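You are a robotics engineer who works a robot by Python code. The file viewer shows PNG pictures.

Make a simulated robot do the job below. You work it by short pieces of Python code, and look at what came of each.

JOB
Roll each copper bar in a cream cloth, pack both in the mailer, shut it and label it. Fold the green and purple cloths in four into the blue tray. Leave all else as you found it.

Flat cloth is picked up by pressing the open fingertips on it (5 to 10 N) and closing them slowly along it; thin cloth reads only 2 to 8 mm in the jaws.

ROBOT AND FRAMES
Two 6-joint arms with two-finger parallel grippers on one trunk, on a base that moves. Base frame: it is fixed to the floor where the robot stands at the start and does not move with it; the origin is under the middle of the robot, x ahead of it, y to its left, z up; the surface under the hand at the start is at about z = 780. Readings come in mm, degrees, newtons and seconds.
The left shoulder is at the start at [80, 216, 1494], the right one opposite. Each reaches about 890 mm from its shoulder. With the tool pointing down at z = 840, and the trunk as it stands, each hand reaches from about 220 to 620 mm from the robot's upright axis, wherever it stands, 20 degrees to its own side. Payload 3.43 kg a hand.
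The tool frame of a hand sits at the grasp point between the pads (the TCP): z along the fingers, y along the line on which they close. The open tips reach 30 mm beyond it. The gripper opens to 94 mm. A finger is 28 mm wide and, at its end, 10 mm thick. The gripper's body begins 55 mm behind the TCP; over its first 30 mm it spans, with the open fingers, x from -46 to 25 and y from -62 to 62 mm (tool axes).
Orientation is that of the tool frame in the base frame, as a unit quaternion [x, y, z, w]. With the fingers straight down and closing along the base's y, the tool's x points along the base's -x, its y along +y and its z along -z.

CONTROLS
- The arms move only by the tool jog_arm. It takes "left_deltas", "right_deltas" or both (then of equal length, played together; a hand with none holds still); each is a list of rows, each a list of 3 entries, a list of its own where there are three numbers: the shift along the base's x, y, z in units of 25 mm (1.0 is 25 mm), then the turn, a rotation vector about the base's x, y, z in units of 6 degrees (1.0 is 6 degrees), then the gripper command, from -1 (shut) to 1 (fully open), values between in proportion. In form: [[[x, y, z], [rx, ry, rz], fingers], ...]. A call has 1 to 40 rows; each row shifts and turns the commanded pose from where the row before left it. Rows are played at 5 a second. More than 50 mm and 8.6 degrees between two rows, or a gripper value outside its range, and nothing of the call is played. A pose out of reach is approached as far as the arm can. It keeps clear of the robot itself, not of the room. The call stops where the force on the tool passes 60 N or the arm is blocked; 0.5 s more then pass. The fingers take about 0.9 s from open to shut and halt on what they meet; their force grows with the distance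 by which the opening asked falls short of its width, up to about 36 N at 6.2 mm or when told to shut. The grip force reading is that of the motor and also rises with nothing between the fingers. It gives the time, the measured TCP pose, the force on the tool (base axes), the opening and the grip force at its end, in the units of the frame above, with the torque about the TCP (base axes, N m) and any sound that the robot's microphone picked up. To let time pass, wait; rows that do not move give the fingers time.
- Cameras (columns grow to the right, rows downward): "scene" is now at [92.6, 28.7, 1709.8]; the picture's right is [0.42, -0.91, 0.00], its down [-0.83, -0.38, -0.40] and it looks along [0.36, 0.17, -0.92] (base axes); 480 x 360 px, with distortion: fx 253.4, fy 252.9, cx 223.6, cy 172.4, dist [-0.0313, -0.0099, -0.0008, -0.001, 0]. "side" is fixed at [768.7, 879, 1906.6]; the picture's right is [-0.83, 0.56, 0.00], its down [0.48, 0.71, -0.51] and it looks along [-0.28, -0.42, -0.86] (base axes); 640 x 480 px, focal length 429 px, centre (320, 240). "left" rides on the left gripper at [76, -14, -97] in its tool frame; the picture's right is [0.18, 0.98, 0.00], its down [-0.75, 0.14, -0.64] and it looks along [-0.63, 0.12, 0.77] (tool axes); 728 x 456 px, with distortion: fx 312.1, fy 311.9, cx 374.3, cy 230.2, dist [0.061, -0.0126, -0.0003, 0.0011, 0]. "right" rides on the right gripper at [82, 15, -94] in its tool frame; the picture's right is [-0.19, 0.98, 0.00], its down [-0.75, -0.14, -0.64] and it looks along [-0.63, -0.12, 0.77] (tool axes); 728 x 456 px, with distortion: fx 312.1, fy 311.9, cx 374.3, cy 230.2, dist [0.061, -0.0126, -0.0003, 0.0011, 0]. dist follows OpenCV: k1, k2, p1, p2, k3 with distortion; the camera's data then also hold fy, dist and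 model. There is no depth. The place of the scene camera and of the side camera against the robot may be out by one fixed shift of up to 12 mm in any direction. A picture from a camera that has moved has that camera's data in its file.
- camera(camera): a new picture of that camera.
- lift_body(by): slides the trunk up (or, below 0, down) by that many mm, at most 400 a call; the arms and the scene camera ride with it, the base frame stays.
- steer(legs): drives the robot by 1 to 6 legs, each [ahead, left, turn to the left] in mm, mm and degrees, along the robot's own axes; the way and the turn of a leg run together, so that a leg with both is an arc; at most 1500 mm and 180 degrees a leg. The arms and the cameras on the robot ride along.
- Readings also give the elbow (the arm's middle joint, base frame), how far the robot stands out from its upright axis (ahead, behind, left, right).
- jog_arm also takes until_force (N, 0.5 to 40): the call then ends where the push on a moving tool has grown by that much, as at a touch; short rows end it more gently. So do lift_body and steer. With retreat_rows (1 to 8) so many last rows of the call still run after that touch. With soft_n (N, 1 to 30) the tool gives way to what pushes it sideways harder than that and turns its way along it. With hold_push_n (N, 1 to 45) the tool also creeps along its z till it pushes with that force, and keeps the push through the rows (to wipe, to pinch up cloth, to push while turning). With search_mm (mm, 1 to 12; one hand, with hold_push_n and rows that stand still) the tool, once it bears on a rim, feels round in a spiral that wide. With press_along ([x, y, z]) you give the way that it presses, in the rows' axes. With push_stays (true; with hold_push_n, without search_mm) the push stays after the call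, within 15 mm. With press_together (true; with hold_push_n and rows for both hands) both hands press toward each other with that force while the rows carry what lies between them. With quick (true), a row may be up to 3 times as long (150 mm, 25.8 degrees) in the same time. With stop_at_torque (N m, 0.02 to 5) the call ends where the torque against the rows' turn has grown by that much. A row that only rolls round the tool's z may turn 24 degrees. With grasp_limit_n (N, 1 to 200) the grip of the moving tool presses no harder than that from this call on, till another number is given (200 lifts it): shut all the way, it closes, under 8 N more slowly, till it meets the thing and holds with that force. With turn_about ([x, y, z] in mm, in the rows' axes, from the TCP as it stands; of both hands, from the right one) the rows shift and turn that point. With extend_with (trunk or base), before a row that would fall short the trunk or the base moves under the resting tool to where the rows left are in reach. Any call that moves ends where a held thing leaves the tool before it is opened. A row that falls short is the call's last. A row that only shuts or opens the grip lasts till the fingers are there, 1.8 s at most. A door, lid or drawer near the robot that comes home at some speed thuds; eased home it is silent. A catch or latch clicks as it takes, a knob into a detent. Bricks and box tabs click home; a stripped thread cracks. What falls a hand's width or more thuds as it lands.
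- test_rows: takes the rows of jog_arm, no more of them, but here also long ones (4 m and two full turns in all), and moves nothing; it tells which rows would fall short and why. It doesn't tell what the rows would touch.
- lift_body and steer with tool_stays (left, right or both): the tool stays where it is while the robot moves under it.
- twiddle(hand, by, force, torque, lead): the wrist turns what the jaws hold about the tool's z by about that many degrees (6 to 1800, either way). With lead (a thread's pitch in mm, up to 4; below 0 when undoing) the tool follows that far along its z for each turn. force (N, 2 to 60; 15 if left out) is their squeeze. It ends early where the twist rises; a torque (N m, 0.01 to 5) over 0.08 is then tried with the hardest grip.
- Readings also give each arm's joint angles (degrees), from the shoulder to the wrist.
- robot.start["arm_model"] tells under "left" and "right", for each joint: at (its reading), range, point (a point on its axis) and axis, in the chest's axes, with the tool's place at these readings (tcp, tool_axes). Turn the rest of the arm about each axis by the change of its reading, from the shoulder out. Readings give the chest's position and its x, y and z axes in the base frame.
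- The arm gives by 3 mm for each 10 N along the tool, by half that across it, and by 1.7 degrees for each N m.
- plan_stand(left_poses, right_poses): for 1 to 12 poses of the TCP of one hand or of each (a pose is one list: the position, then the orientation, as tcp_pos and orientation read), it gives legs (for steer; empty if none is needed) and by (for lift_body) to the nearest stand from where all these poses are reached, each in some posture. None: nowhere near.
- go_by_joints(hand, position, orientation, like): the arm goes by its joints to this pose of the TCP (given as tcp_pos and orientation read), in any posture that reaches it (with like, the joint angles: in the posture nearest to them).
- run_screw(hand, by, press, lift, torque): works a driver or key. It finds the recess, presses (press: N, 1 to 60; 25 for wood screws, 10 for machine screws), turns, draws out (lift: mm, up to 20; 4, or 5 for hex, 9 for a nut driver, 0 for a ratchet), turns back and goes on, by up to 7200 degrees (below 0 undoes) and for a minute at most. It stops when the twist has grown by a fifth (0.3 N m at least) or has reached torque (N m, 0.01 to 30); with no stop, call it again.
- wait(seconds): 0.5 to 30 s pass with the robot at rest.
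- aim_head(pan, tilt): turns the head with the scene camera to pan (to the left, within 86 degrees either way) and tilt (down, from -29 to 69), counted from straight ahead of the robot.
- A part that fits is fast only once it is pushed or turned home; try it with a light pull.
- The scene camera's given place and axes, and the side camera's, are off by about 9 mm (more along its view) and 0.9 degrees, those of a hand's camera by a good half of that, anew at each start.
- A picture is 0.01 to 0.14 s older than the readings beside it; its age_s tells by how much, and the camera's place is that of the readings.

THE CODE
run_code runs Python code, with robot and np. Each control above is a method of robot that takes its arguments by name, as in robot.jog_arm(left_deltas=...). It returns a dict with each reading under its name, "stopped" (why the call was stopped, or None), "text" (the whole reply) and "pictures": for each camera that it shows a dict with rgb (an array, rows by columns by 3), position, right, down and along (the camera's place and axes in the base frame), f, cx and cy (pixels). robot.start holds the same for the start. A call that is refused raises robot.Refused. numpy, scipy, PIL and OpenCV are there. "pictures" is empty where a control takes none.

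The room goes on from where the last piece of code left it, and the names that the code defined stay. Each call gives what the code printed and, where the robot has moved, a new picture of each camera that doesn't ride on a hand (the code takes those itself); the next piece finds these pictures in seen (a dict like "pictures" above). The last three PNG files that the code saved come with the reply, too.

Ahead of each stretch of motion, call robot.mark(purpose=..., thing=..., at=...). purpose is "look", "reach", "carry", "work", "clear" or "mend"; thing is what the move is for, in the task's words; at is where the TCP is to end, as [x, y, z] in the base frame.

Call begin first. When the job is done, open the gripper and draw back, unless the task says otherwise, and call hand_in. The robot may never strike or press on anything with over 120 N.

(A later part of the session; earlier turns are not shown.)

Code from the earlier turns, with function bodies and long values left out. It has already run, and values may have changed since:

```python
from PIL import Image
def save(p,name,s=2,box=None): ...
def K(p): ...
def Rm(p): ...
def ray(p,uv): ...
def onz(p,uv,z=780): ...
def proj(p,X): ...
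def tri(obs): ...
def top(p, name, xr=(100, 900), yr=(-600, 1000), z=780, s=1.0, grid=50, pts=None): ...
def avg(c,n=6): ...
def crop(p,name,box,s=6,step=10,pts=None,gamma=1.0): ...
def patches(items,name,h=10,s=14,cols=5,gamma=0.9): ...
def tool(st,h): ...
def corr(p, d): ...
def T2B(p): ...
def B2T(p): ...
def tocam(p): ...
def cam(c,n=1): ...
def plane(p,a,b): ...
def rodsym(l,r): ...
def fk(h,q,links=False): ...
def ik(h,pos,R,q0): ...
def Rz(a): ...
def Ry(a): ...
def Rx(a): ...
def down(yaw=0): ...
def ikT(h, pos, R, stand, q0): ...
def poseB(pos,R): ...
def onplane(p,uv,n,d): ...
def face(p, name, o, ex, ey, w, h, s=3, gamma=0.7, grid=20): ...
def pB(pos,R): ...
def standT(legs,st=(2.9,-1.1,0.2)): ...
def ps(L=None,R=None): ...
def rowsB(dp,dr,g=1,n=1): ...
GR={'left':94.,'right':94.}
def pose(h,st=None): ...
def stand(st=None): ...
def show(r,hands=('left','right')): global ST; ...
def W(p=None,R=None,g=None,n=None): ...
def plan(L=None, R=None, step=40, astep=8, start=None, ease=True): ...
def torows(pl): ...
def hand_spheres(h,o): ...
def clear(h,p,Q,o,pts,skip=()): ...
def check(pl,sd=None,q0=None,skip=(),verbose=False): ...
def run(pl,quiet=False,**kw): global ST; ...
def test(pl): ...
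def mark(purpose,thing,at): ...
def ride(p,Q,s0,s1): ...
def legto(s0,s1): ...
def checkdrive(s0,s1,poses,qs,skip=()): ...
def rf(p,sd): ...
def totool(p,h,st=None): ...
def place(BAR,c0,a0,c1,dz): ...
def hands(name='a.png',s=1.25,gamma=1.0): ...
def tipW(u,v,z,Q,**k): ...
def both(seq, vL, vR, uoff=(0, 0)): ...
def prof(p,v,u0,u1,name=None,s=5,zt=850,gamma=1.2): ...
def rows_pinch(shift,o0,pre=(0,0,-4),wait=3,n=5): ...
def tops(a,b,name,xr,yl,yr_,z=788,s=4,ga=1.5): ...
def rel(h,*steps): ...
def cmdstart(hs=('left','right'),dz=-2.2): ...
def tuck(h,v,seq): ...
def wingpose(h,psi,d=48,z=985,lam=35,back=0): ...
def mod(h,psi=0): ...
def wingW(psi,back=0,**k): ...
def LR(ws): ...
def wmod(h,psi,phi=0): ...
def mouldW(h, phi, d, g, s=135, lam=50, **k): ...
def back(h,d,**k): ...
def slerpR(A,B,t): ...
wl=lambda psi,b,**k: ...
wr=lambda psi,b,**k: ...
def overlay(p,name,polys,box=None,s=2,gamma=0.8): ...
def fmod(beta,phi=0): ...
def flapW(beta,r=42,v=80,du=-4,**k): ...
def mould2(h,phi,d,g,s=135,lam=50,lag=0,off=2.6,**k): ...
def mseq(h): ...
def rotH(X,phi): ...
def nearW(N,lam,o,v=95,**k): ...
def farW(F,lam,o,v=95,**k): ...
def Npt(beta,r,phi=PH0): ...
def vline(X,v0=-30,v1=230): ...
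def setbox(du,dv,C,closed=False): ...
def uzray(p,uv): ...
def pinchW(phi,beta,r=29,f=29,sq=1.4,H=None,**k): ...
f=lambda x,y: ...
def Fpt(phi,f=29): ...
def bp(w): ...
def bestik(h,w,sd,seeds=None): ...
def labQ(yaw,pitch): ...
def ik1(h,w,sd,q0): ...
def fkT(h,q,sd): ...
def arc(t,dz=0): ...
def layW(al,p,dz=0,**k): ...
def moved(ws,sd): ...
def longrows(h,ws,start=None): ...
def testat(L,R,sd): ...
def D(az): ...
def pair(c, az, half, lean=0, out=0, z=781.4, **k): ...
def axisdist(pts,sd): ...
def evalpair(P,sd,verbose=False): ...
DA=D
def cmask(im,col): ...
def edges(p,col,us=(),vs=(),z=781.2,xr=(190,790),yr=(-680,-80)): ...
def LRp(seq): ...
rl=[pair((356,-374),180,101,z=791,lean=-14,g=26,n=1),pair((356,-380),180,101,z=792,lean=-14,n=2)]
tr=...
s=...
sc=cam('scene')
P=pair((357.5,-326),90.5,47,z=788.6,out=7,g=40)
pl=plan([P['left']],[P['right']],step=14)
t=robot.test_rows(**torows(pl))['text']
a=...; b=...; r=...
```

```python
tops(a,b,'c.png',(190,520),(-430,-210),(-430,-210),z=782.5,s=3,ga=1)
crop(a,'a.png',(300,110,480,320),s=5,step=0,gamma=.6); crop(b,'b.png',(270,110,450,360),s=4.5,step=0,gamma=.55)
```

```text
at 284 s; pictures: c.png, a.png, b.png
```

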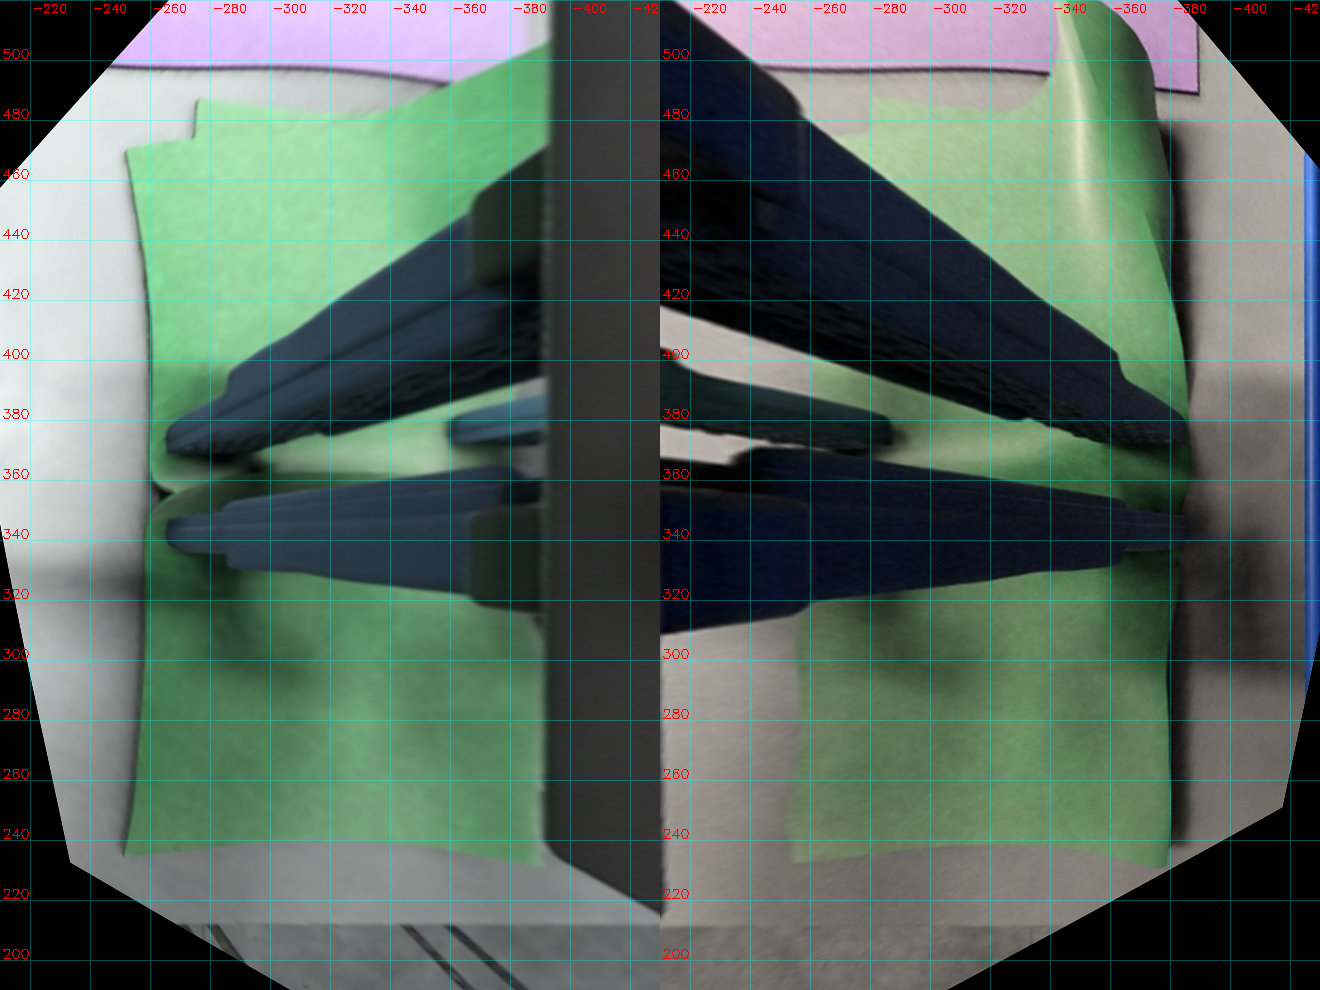

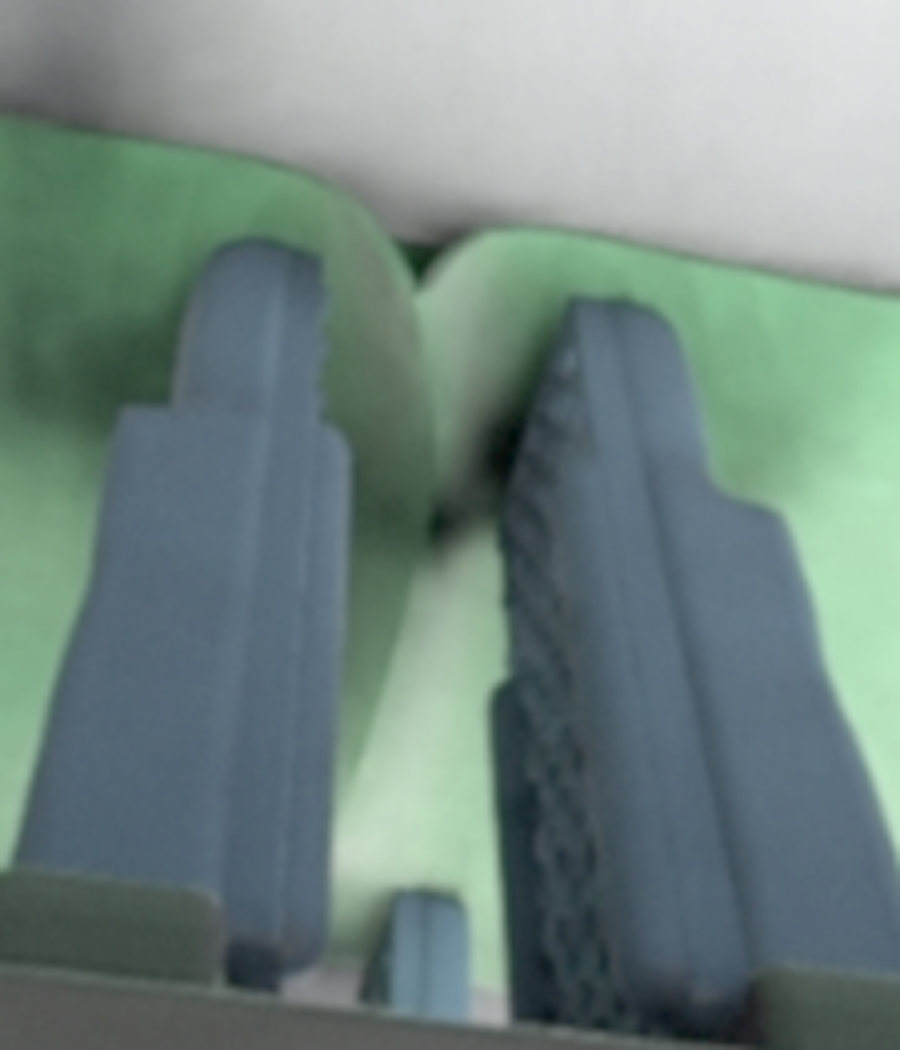

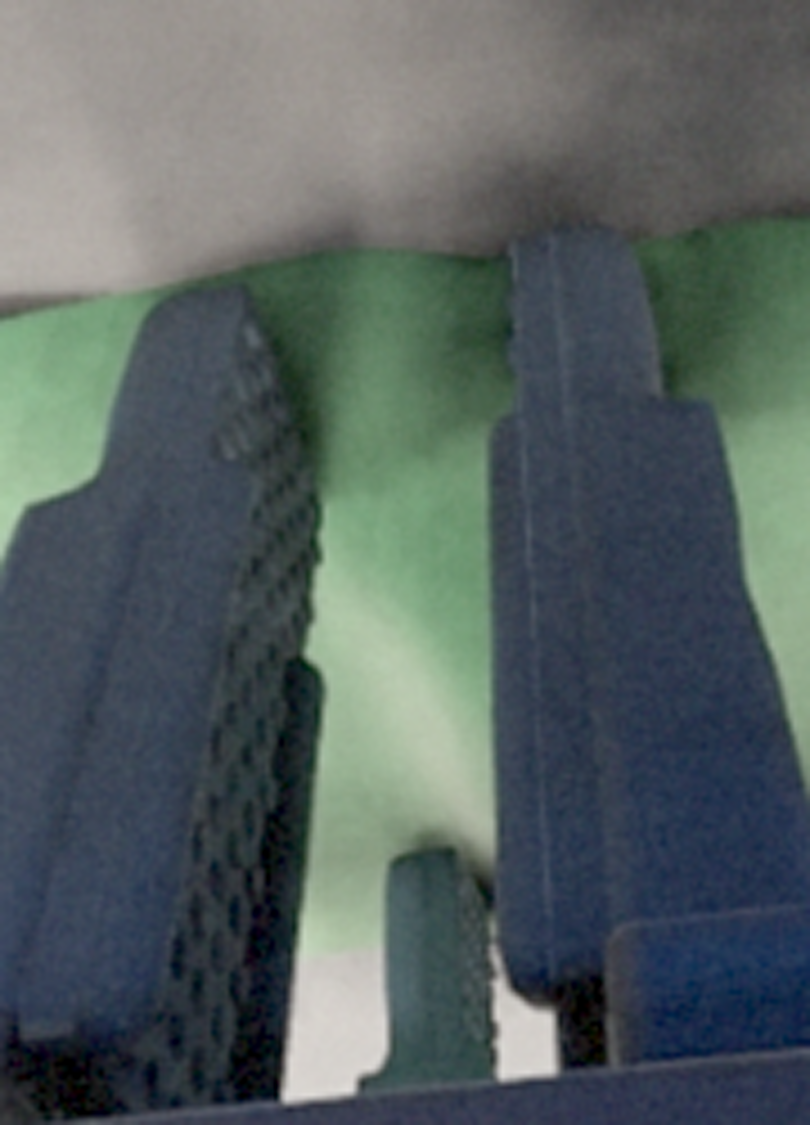

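```python
r=robot.jog_arm(left_deltas=rows_pinch((0,0,0),20,pre=(0,0,-2.5),wait=3,n=5),right_deltas=rows_pinch((0,0,0),20,pre=(0,0,-3.5),wait=3,n=5),hold_push_n=15); show(r)
a,b=hands('a.png',1.1,0.9); tops(a,b,'c.png',(190,520),(-430,-210),(-430,-210),z=782.5,s=3,ga=1)
```

```text
t=291.8 stopped=None stand=[ -25.9 -403.5    0.5 1437.9]
 left: p=[ 356.9 -276.6  813.6] z=[ 0.   -0.11 -0.99] x=[-0.    0.99 -0.11] F=[-0.  -6.5 16.1] T=[ 0.8   0.3  -0.11] open=2.4 grip=36.1
 right: p=[ 359.7 -374.8  813.1] z=[ 0.01  0.12 -0.99] x=[ 0.   -0.99 -0.12] F=[-0.6  1.5 15. ] T=[-0.63  0.12 -0.27] open=1.5 grip=6.3
 left_mean force: [1.26, -5.99, 15.75]
 right_mean force: [-0.43, 1.54, 15.16]
 left joints allow a turn about the tool's z of: [90.0, -250.0]
 right joints allow a turn about the tool's z of: [220.0, -110.0]
at 292 s; pictures: scene, side, a.png, c.png
```

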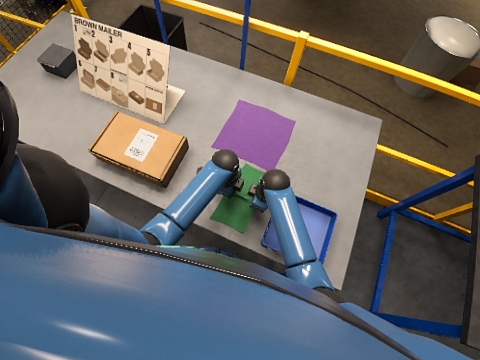

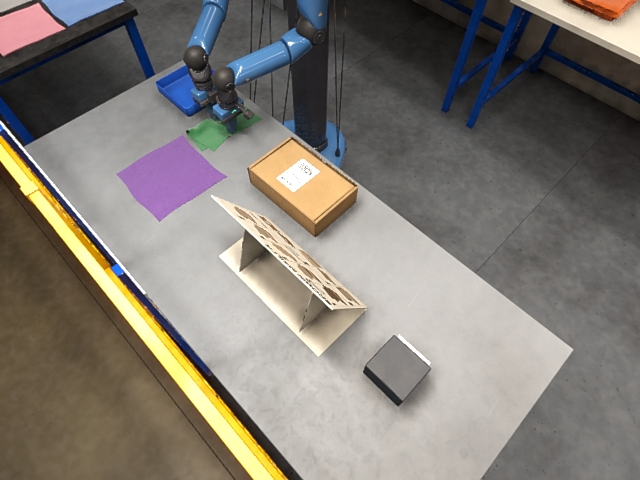

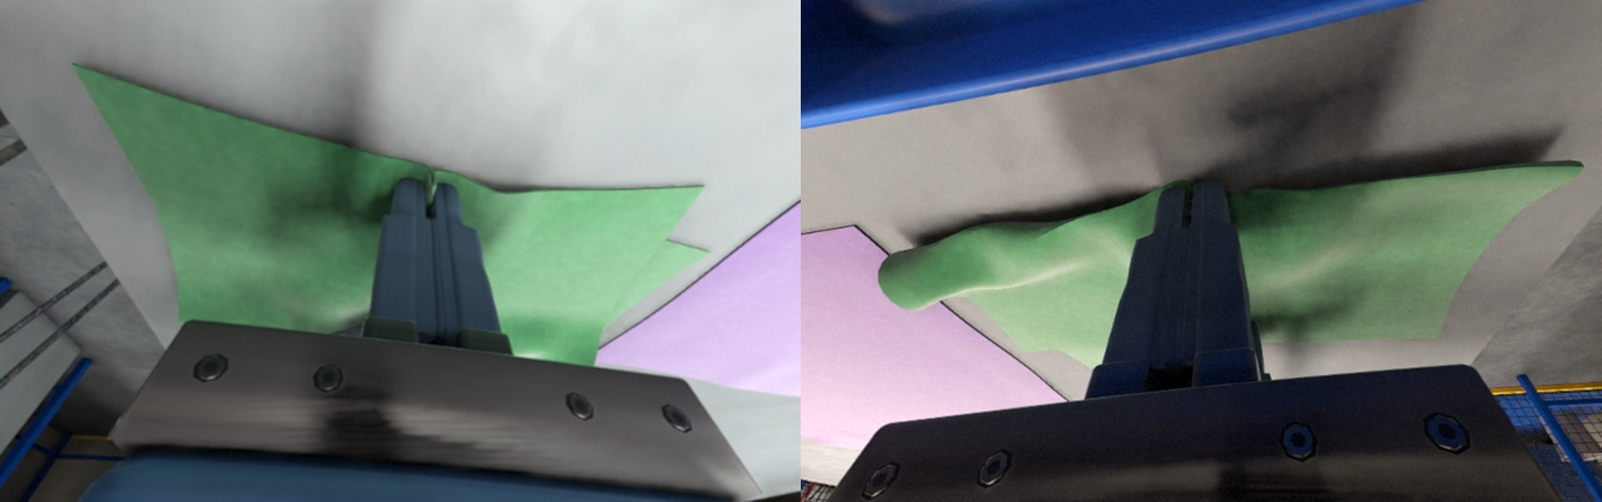

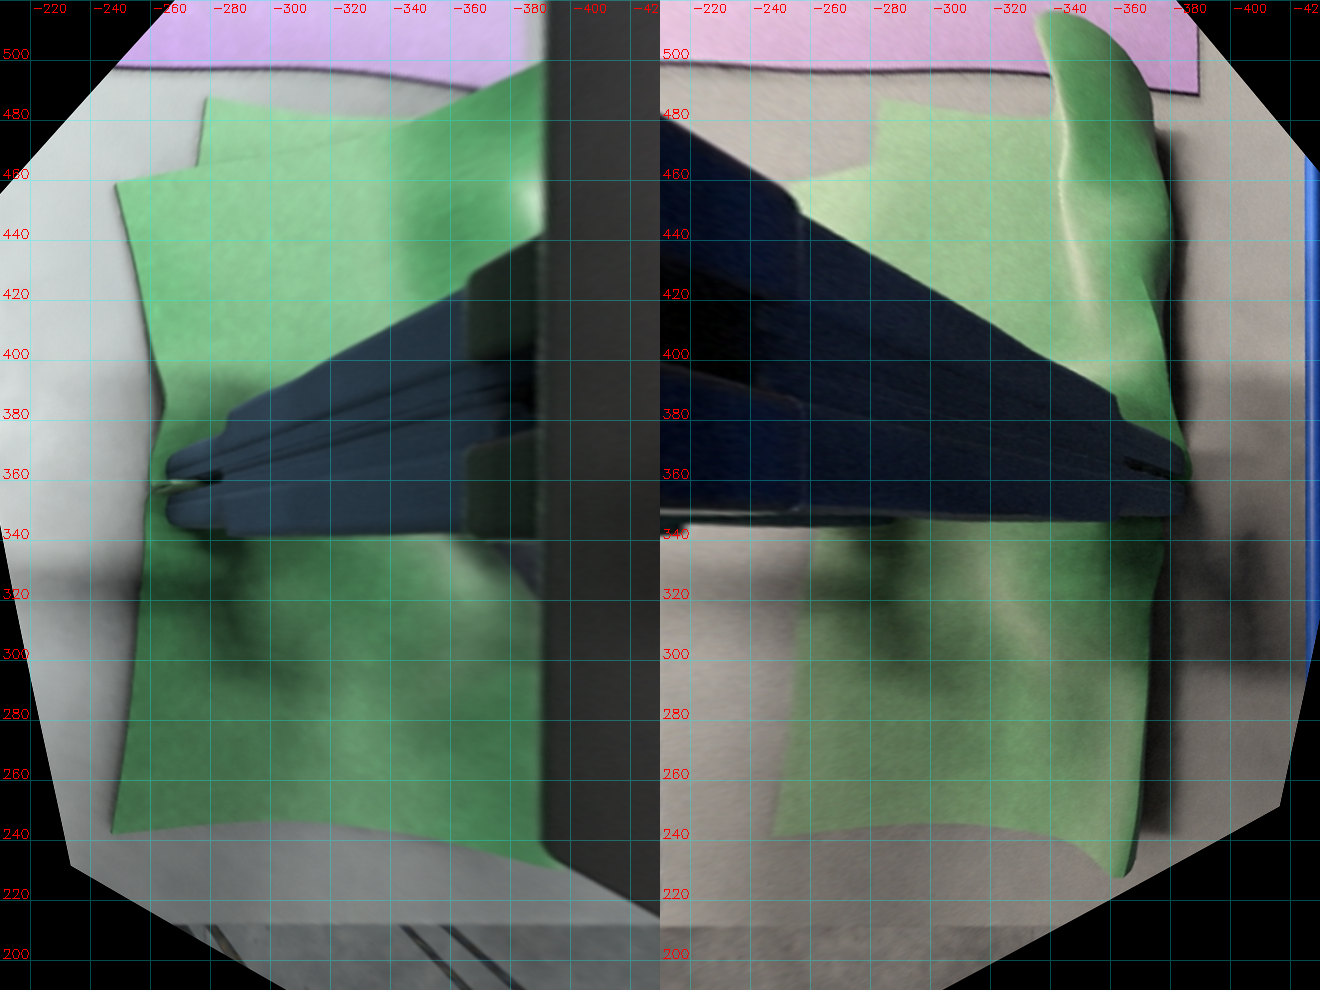

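```python
r=robot.wait(seconds=0.5); show(r); GR.update(left=0,right=0)
a,b=hands('a.png',1.1,0.9)
crop(b,'b.png',(270,130,450,300),s=6,step=0,gamma=.45); s=cam('side'); crop(s,'c.png',(175,95,275,160),s=11,step=0)
```

```text
t=292.3 stopped=None stand=[ -25.9 -403.5    0.5 1437.9]
 left: p=[ 356.9 -276.6  813.6] z=[ 0.   -0.11 -0.99] x=[-0.    0.99 -0.11] F=[-0.  -6.4 16.2] T=[ 0.79  0.28 -0.1 ] open=2.4 grip=35.8
 right: p=[ 359.7 -374.8  813.1] z=[ 0.01  0.12 -0.99] x=[ 0.   -0.99 -0.12] F=[-0.4  1.6 14.8] T=[-0.62  0.16 -0.27] open=1.5 grip=6.2
 left_mean force: [1.14, -6.38, 16.21]
 right_mean force: [-0.88, 1.55, 14.93]
at 292 s; pictures: scene, side, a.png, b.png, c.png
```

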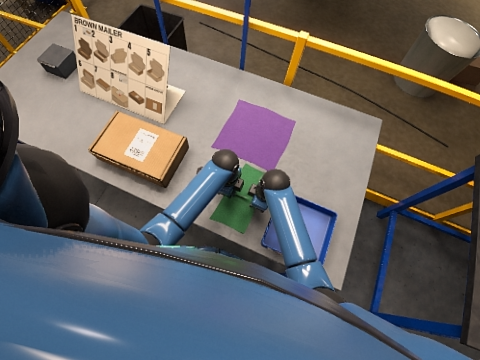

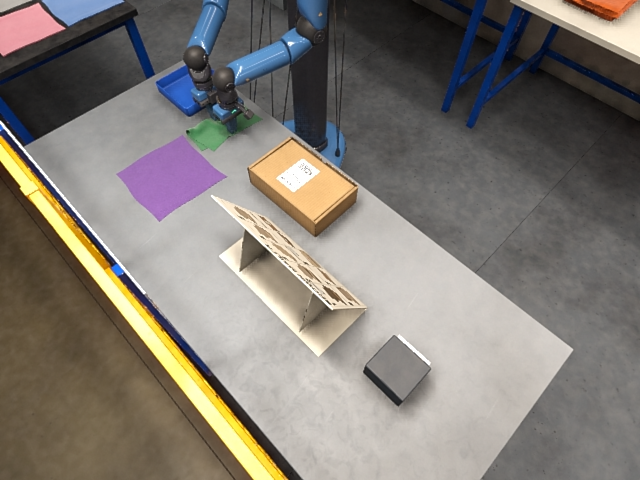

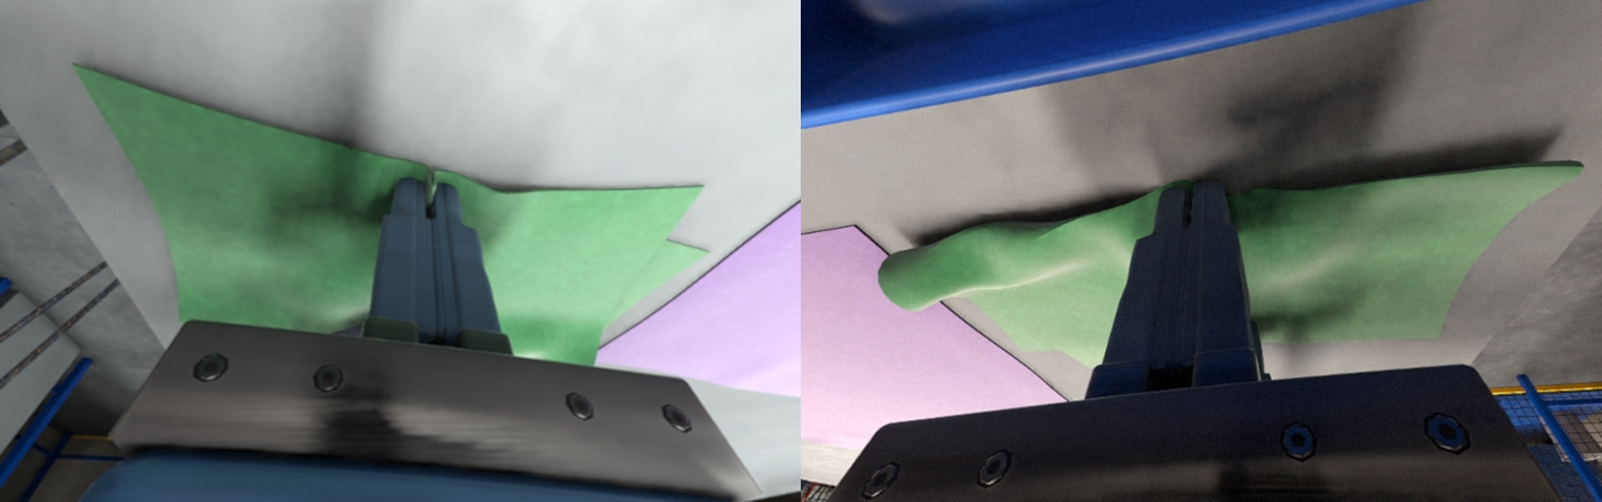

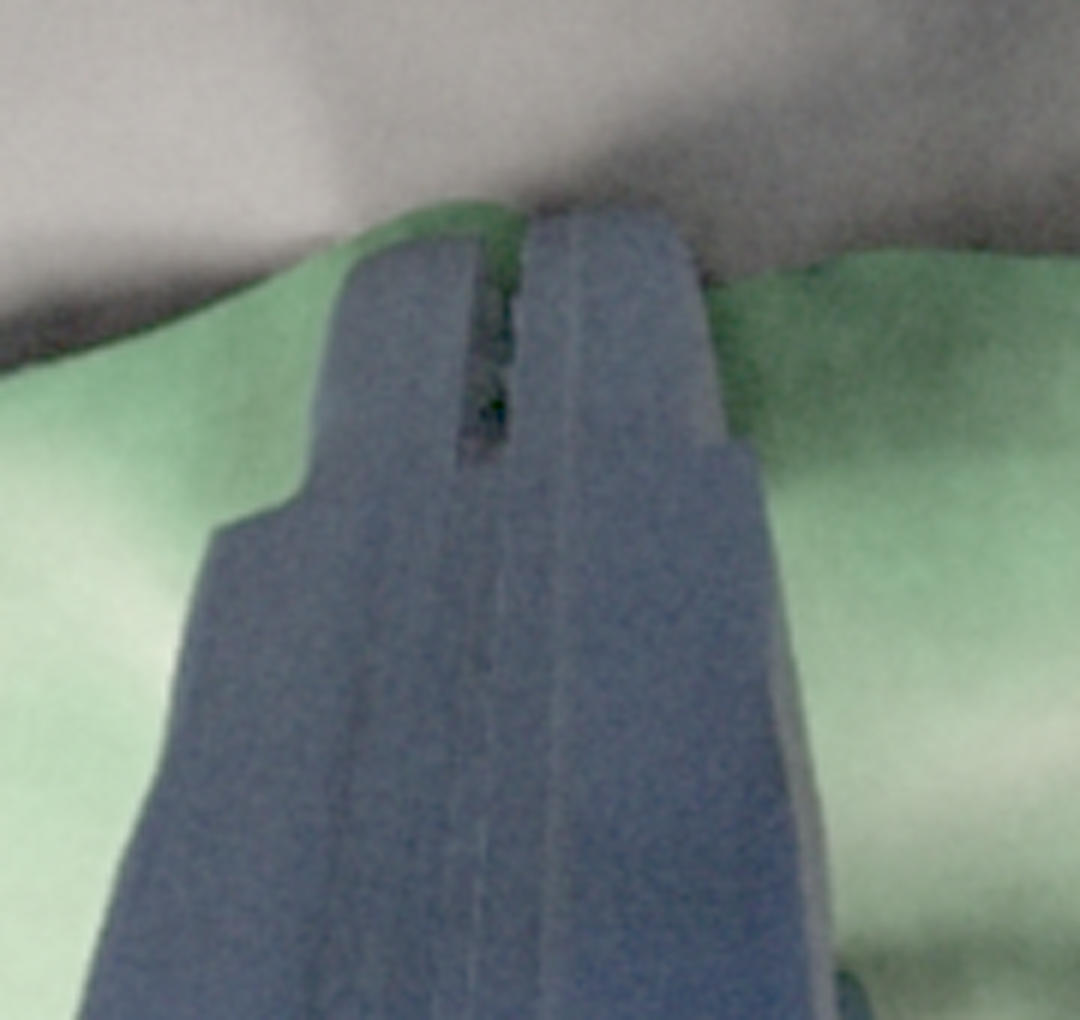

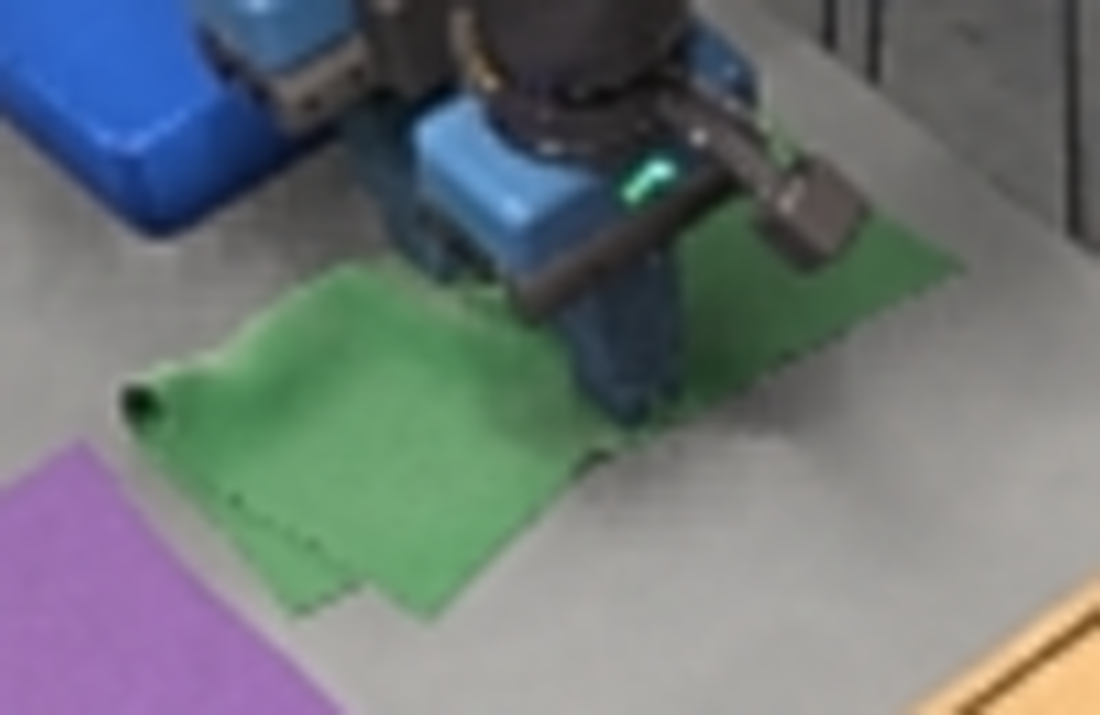

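```python
mark('mend','green cloth',[367,-298,815])
z3=[0,0,0]
r=robot.jog_arm(right_deltas=[[z3,z3,o/47-1] for o in (10,20,30,36,36)],hold_push_n=6); show(r,['right']); GR['right']=36
pL,QL=pose('left'); pR,QR_=pose('right')
L=[W(pL+[0,0,3.5],QL,n=1.5),W(pL+[2,-4,4],Rz(-1)@QL,n=2),W(pL+[10,-22,4],Rz(-4.4)@QL,n=4)]
R=[W(pR+[0,-6,30],QR_),tipW(364,-412,836,Rx(5)@DA(-62)),tipW(372,-420,836,Rx(6)@DA(0))]
st={'left':(pL+[0,0,-3.4],QL,0),'right':(pR+[0,0,-1.5],QR_,36)}
pl=plan(L,R,start=st); q=check(pl); t=robot.test_rows(**torows(pl))['text']; print(t)
if 'every row' in t:
    r=run(pl); a,b=hands('a.png',1.1,0.9); tops(a,b,'c.png',(190,520),(-430,-210),(-430,-210),z=782.5,s=3,ga=1)
    s=cam('side'); crop(s,'b.png',(175,95,275,160),s=11,step=0)
```

```text
t=293.7 stopped=None stand=[ -24.8 -403.4    0.5 1437.8]
 right: p=[ 360.  -375.3  813.3] z=[ 0.01  0.12 -0.99] x=[ 0.01 -0.99 -0.12] F=[1.8 1.6 6.6] T=[-0.4   0.16 -0.26] open=35.1 grip=0.0
 left_mean force: [0.86, -6.42, 17.0]
 right_mean force: [1.03, 2.73, 7.84]
 right joints allow a turn about the tool's z of: [220.0, -110.0]
rows 15 clear {'left': (83, 'table', 'hand', 0), 'right': (12, 'tray', 'finger', 7)} ik err {'left': 0, 'right': 0} jump {'left': 1, 'right': 9} hands apart (16, 0) q end {'left': [-16.0, -4.0, 0.0, 91.0, 6.0, -86.0, -79.0], 'right': [-28.0, 1.0, 0.0, 95.0, 5.0, -93.0, -151.0]}
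every row is in reach
t=296.9 stopped=None stand=[ -22.8 -403.     0.5 1437.8]
 left: p=[ 367.3 -297.7  815.4] z=[-0.   -0.11 -0.99] x=[ 0.07  0.99 -0.11] F=[ 1.  -3.8  5.2] T=[ 0.51  0.09 -0.14] open=2.4 grip=35.8
 right: p=[ 371.4 -423.6  863.9] z=[ 0.    0.09 -1.  ] x=[1. 0. 0.] F=[ 0.4  2.9 -0.4] T=[-0.44  0.07 -0.24] open=35.6 grip=0.1
 left joints allow a turn about the tool's z of: [90.0, -250.0]
 right joints allow a turn about the tool's z of: [320.0, -20.0]
at 297 s; pictures: scene, side, a.png, c.png, b.png
```

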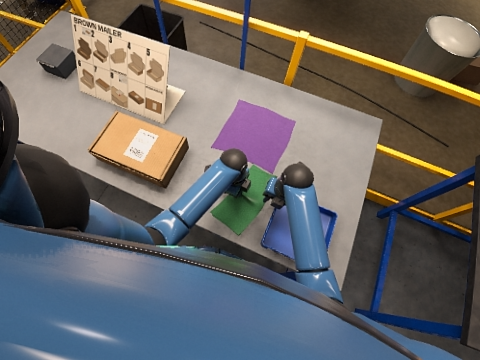

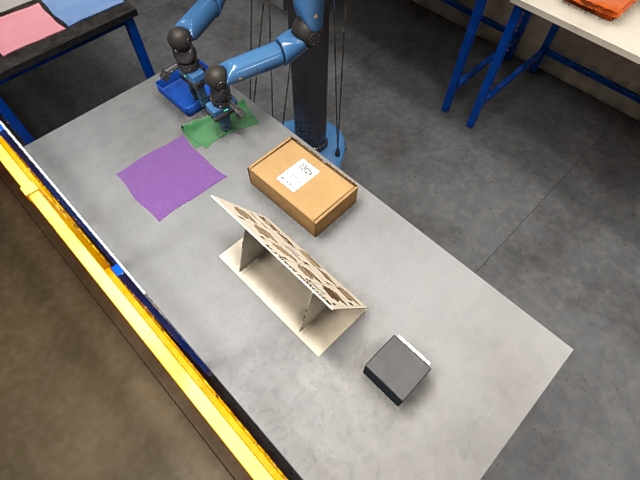

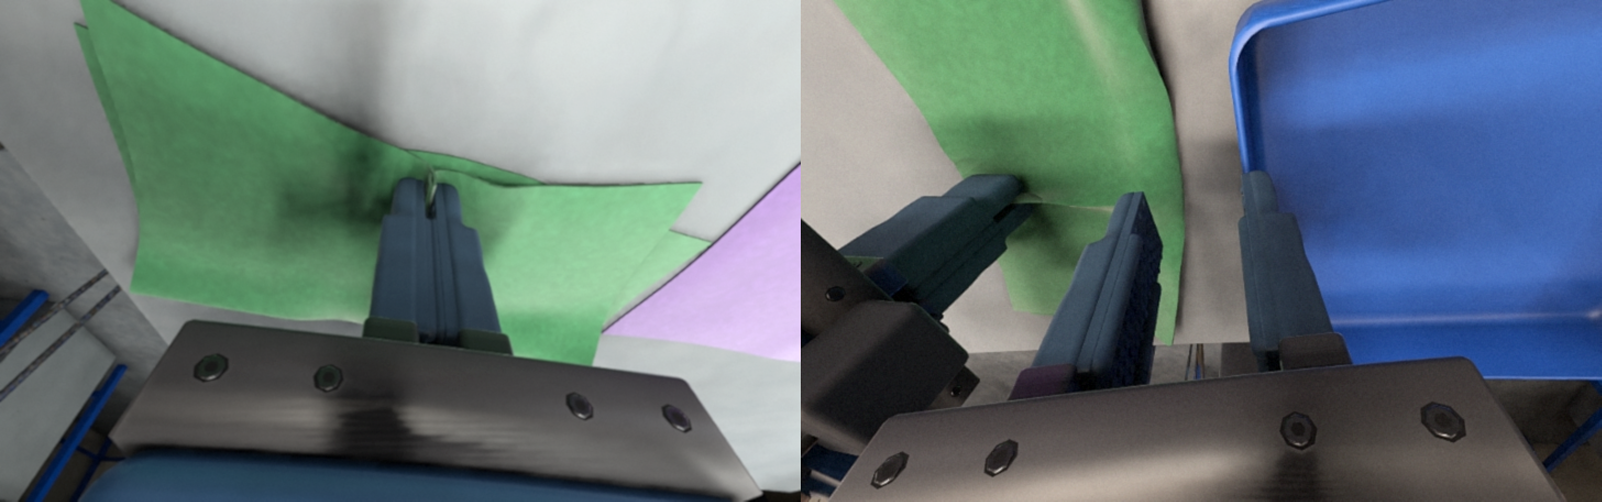

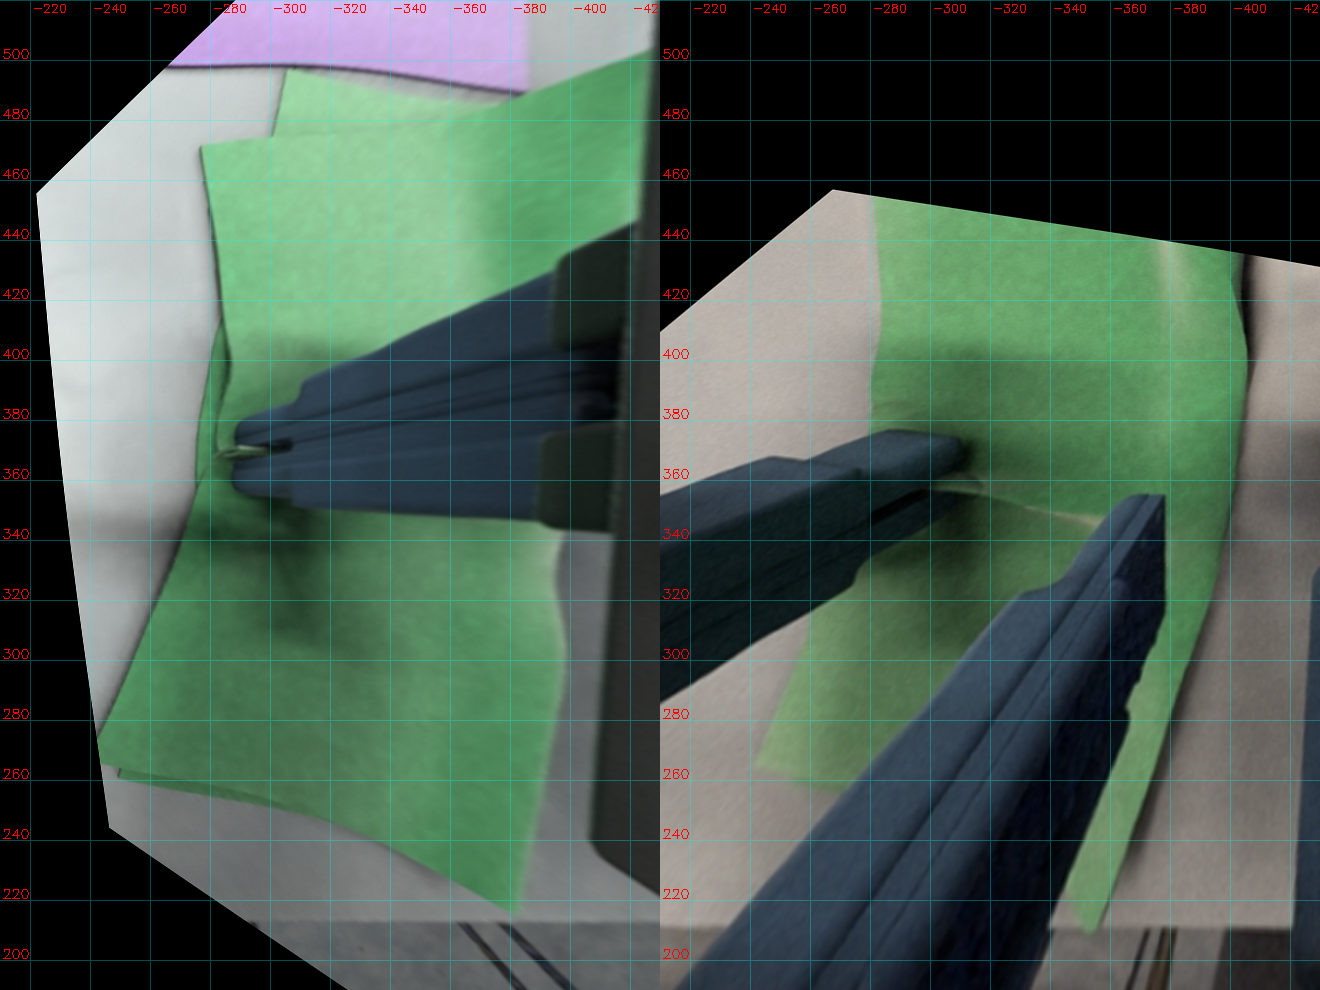

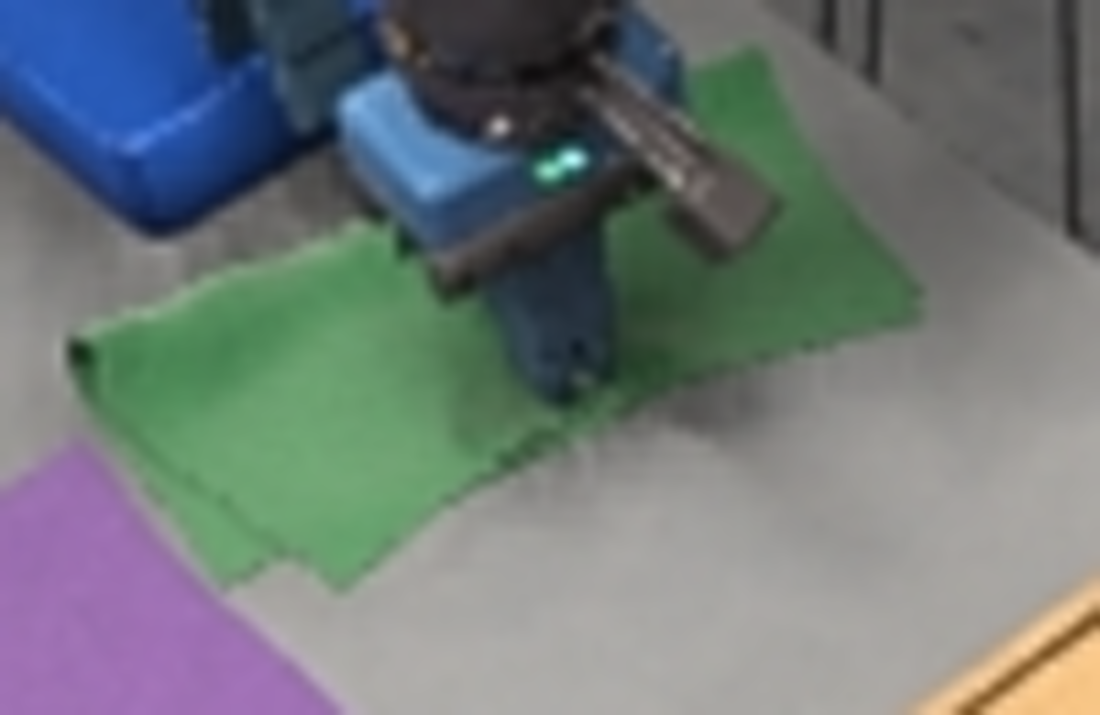

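```python
rows=[[[0,0,-2/25],z3,-1.0],[z3,z3,-1.0]]+[[z3,z3,o/47-1] for o in (8,16,24,32,40,46,46,46)]
r=robot.jog_arm(left_deltas=rows,hold_push_n=11); show(r,['left']); GR['left']=46
a,b=hands('a.png',1.1,0.9); tops(a,b,'c.png',(190,520),(-430,-210),(-430,-210),z=782.5,s=3,ga=1)
s=cam('side'); crop(s,'b.png',(175,95,275,160),s=11,step=0)
```

```text
t=304.2 stopped=None stand=[ -23.3 -403.2    0.5 1437.8]
 left: p=[ 368.6 -299.1  813.9] z=[-0.   -0.11 -0.99] x=[ 0.07  0.99 -0.11] F=[ 1.6 -4.7 12.3] T=[ 0.62  0.25 -0.11] open=44.2 grip=0.2
 left_mean force: [2.93, -4.14, 7.97]
 right_mean force: [0.75, 2.52, -0.79]
 left joints allow a turn about the tool's z of: [90.0, -250.0]
at 304 s; pictures: scene, side, a.png, c.png, b.png
```

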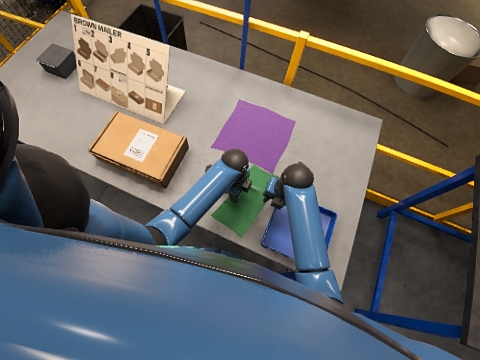

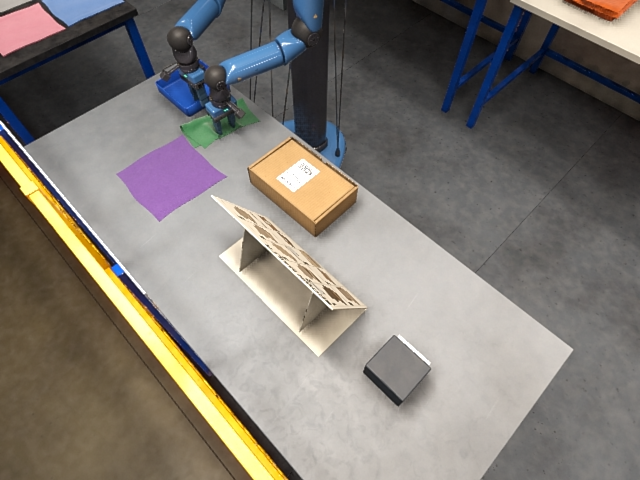

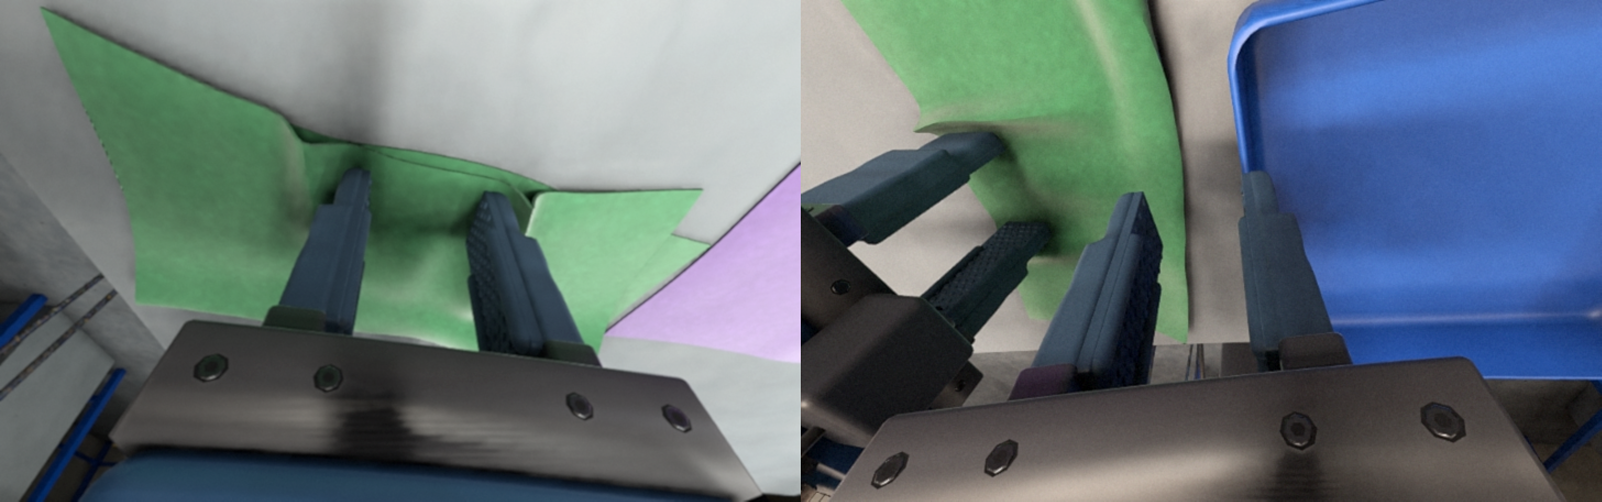

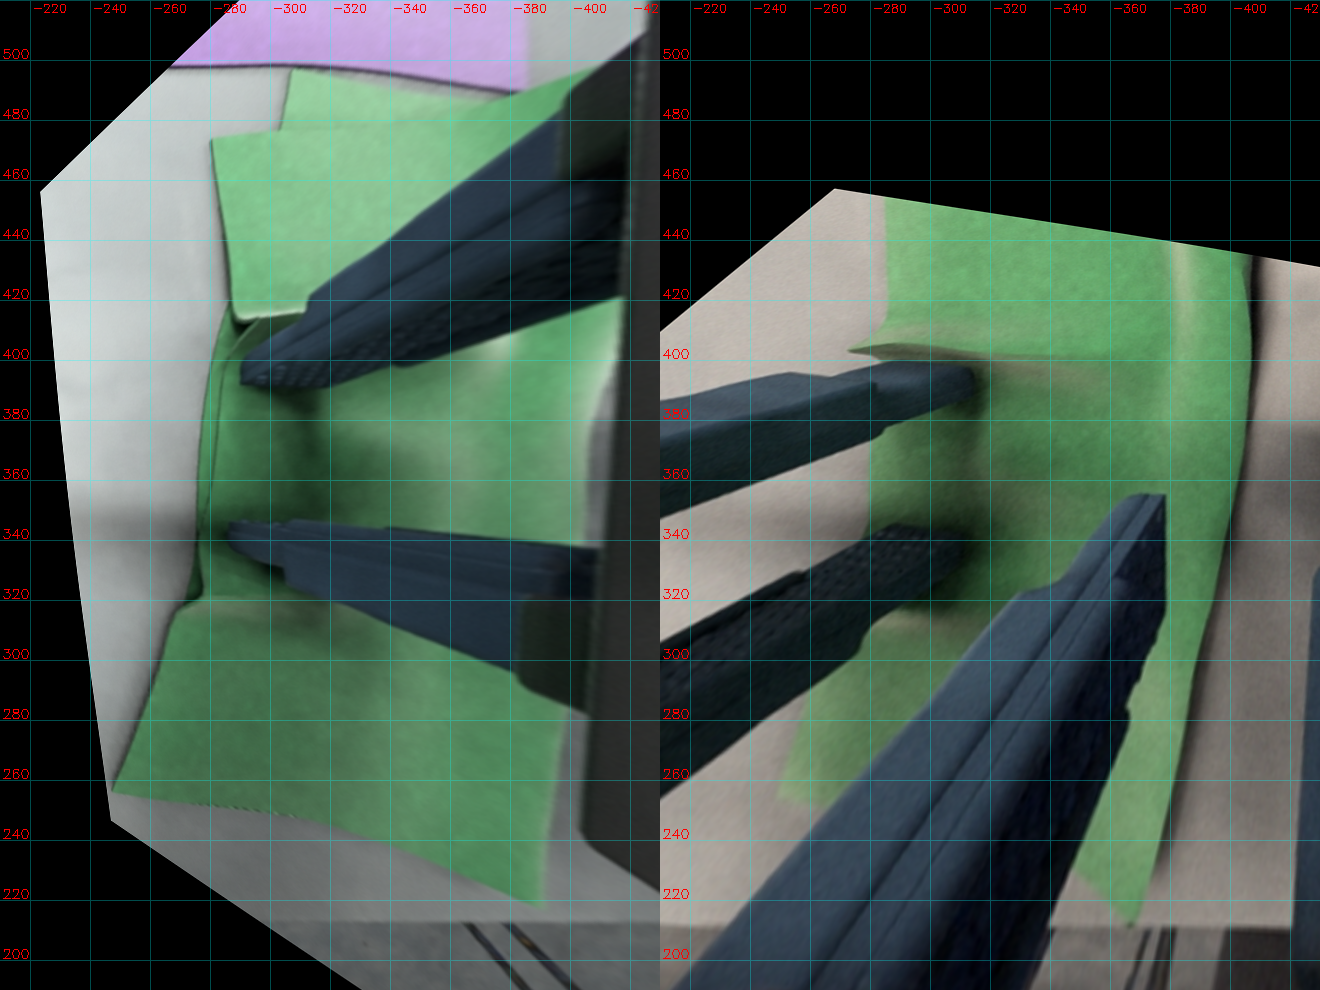

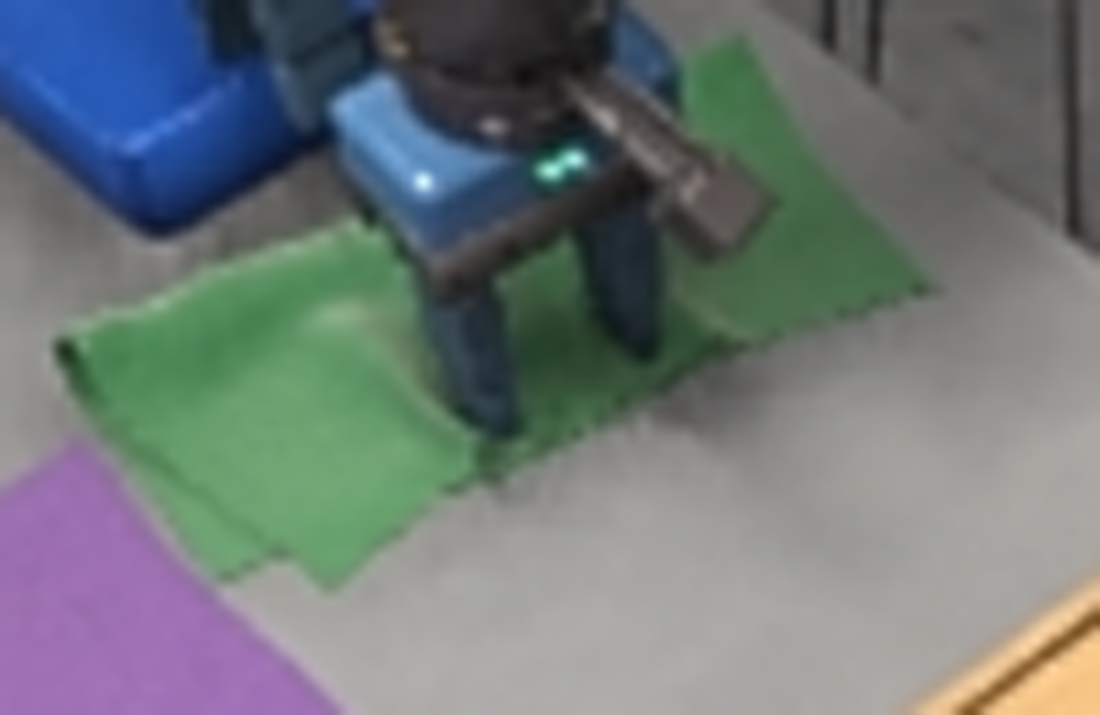

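```python
sc=cam('scene')
im1=top(sc,None,(170,520),(-450,-210),z=782,s=3,grid=20); im2=top(s,None,(170,520),(-450,-210),z=782,s=3,grid=20)
Image.fromarray(np.hstack([im1,im2])).save('a.png')
C3=np.array([-190,-435,0,1500.])
def thru(c,pitch,half=47,out=7,**k): return pair(c[:2],90,half,lean=pitch-90,out=out,z=c[2],**k)
for zt in (1440,1500):
    sd=np.r_[C3[:3],zt]; print(zt)
    for nm,P in (('dip',thru((205,-325,775),50)),('grip',thru((202,-325,784),50)),('mid',thru((330,-340,920),55)),('top',thru((400,-380,1065),55)),('top2',thru((265,-540,1065),55)),('touch',thru((262,-540,1025),58)),('turn',thru((392,-540,900),65)),('end',thru((285,-540,798),58))):
        print(nm,end=''); evalpair(P,sd,True)
```

```text
1440
dip    [([-10, -25, 0, 95, 1, -30, -83], np.float64(0.0), 226, (148, 'tray')), ([-57, -5, 0, 79, -37, -50, -18], np.float64(0.0), 185, (56, 'tray'))] apart 19
grip    [([-10, -26, 0, 97, 0, -31, -82], np.float64(0.0), 226, (149, 'tray')), ([-57, -6, 0, 82, -37, -52, -18], np.float64(0.0), 184, (57, 'tray'))] apart 19
mid    [([-8, -7, 0, 110, 2, -67, -84], np.float64(0.0), 228, (163, 'tray')), ([-37, 5, 0, 97, -15, -70, -54], np.float64(0.0), 219, (99, 'tray'))] apart 19
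top    [([-13, 12, 0, 115, 0, -92, -80], np.float64(0.0), 268, (256, 'tray')), ([-27, 17, 0, 108, -9, -90, -68], np.float64(0.0), 255, (235, 'tray'))] apart 19
top2    [([-45, 6, 0, 123, -19, -98, -55], np.float64(0.0), 208, (235, 'tray')), ([-8, -9, 0, 140, 2, -95, -83], np.float64(0.0), 226, (235, 'tray'))] apart 19
touch    [([-45, 4, 0, 119, -16, -94, -53], np.float64(0.0), 209, (196, 'tray')), ([-8, -11, 0, 135, 3, -91, -83], np.float64(0.0), 225, (196, 'tray'))] apart 19
turn    [([-31, 19, 0, 78, -7, -72, -60], np.float64(0.0), 250, (72, 'tray')), ([-5, 8, 0, 93, 5, -76, -87], np.float64(0.0), 266, (72, 'tray'))] apart 19
end    [([-42, 3, 0, 78, -19, -54, -42], np.float64(0.0), 214, (-7, 'tray')), ([-7, -11, 0, 93, 4, -49, -86], np.float64(0.0), 224, (-7, 'tray'))] apart 19
1500
dip    [([-10, -20, 0, 79, 1, -19, -83], np.float64(0.0), 226, (148, 'tray')), ([-57, 0, 0, 61, -46, -40, -6], np.float64(0.0), 186, (56, 'tray'))] apart 19
grip    [([-10, -21, 0, 82, 1, -21, -83], np.float64(0.0), 227, (149, 'tray')), ([-57, -1, 0, 65, -44, -42, -7], np.float64(0.0), 184, (57, 'tray'))] apart 19
mid    [([-8, -7, 0, 99, 3, -57, -85], np.float64(0.0), 228, (163, 'tray')), ([-37, 5, 0, 86, -17, -59, -50], np.float64(0.0), 219, (99, 'tray'))] apart 19
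top    [([-13, 8, 0, 109, 0, -81, -80], np.float64(0.0), 255, (256, 'tray')), ([-27, 13, 0, 101, -9, -80, -66], np.float64(0.0), 246, (235, 'tray'))] apart 19
top2    [([-45, 2, 0, 117, -19, -87, -51], np.float64(0.0), 208, (235, 'tray')), ([-8, -14, 0, 132, 2, -82, -84], np.float64(0.0), 225, (235, 'tray'))] apart 19
touch    [([-45, 1, 0, 111, -16, -84, -50], np.float64(0.0), 209, (196, 'tray')), ([-8, -15, 0, 127, 3, -79, -84], np.float64(0.0), 224, (196, 'tray'))] apart 19
turn    [([-31, 20, 0, 66, -7, -61, -58], np.float64(0.0), 253, (72, 'tray')), ([-5, 8, 0, 82, 5, -65, -88], np.float64(0.0), 266, (72, 'tray'))] apart 19
end    [([-42, 7, 0, 61, -23, -42, -36], np.float64(0.0), 213, (-7, 'tray')), ([-7, -8, 0, 79, 5, -38, -88], np.float64(0.0), 227, (-7, 'tray'))] apart 19
at 304 s; pictures: a.png
```

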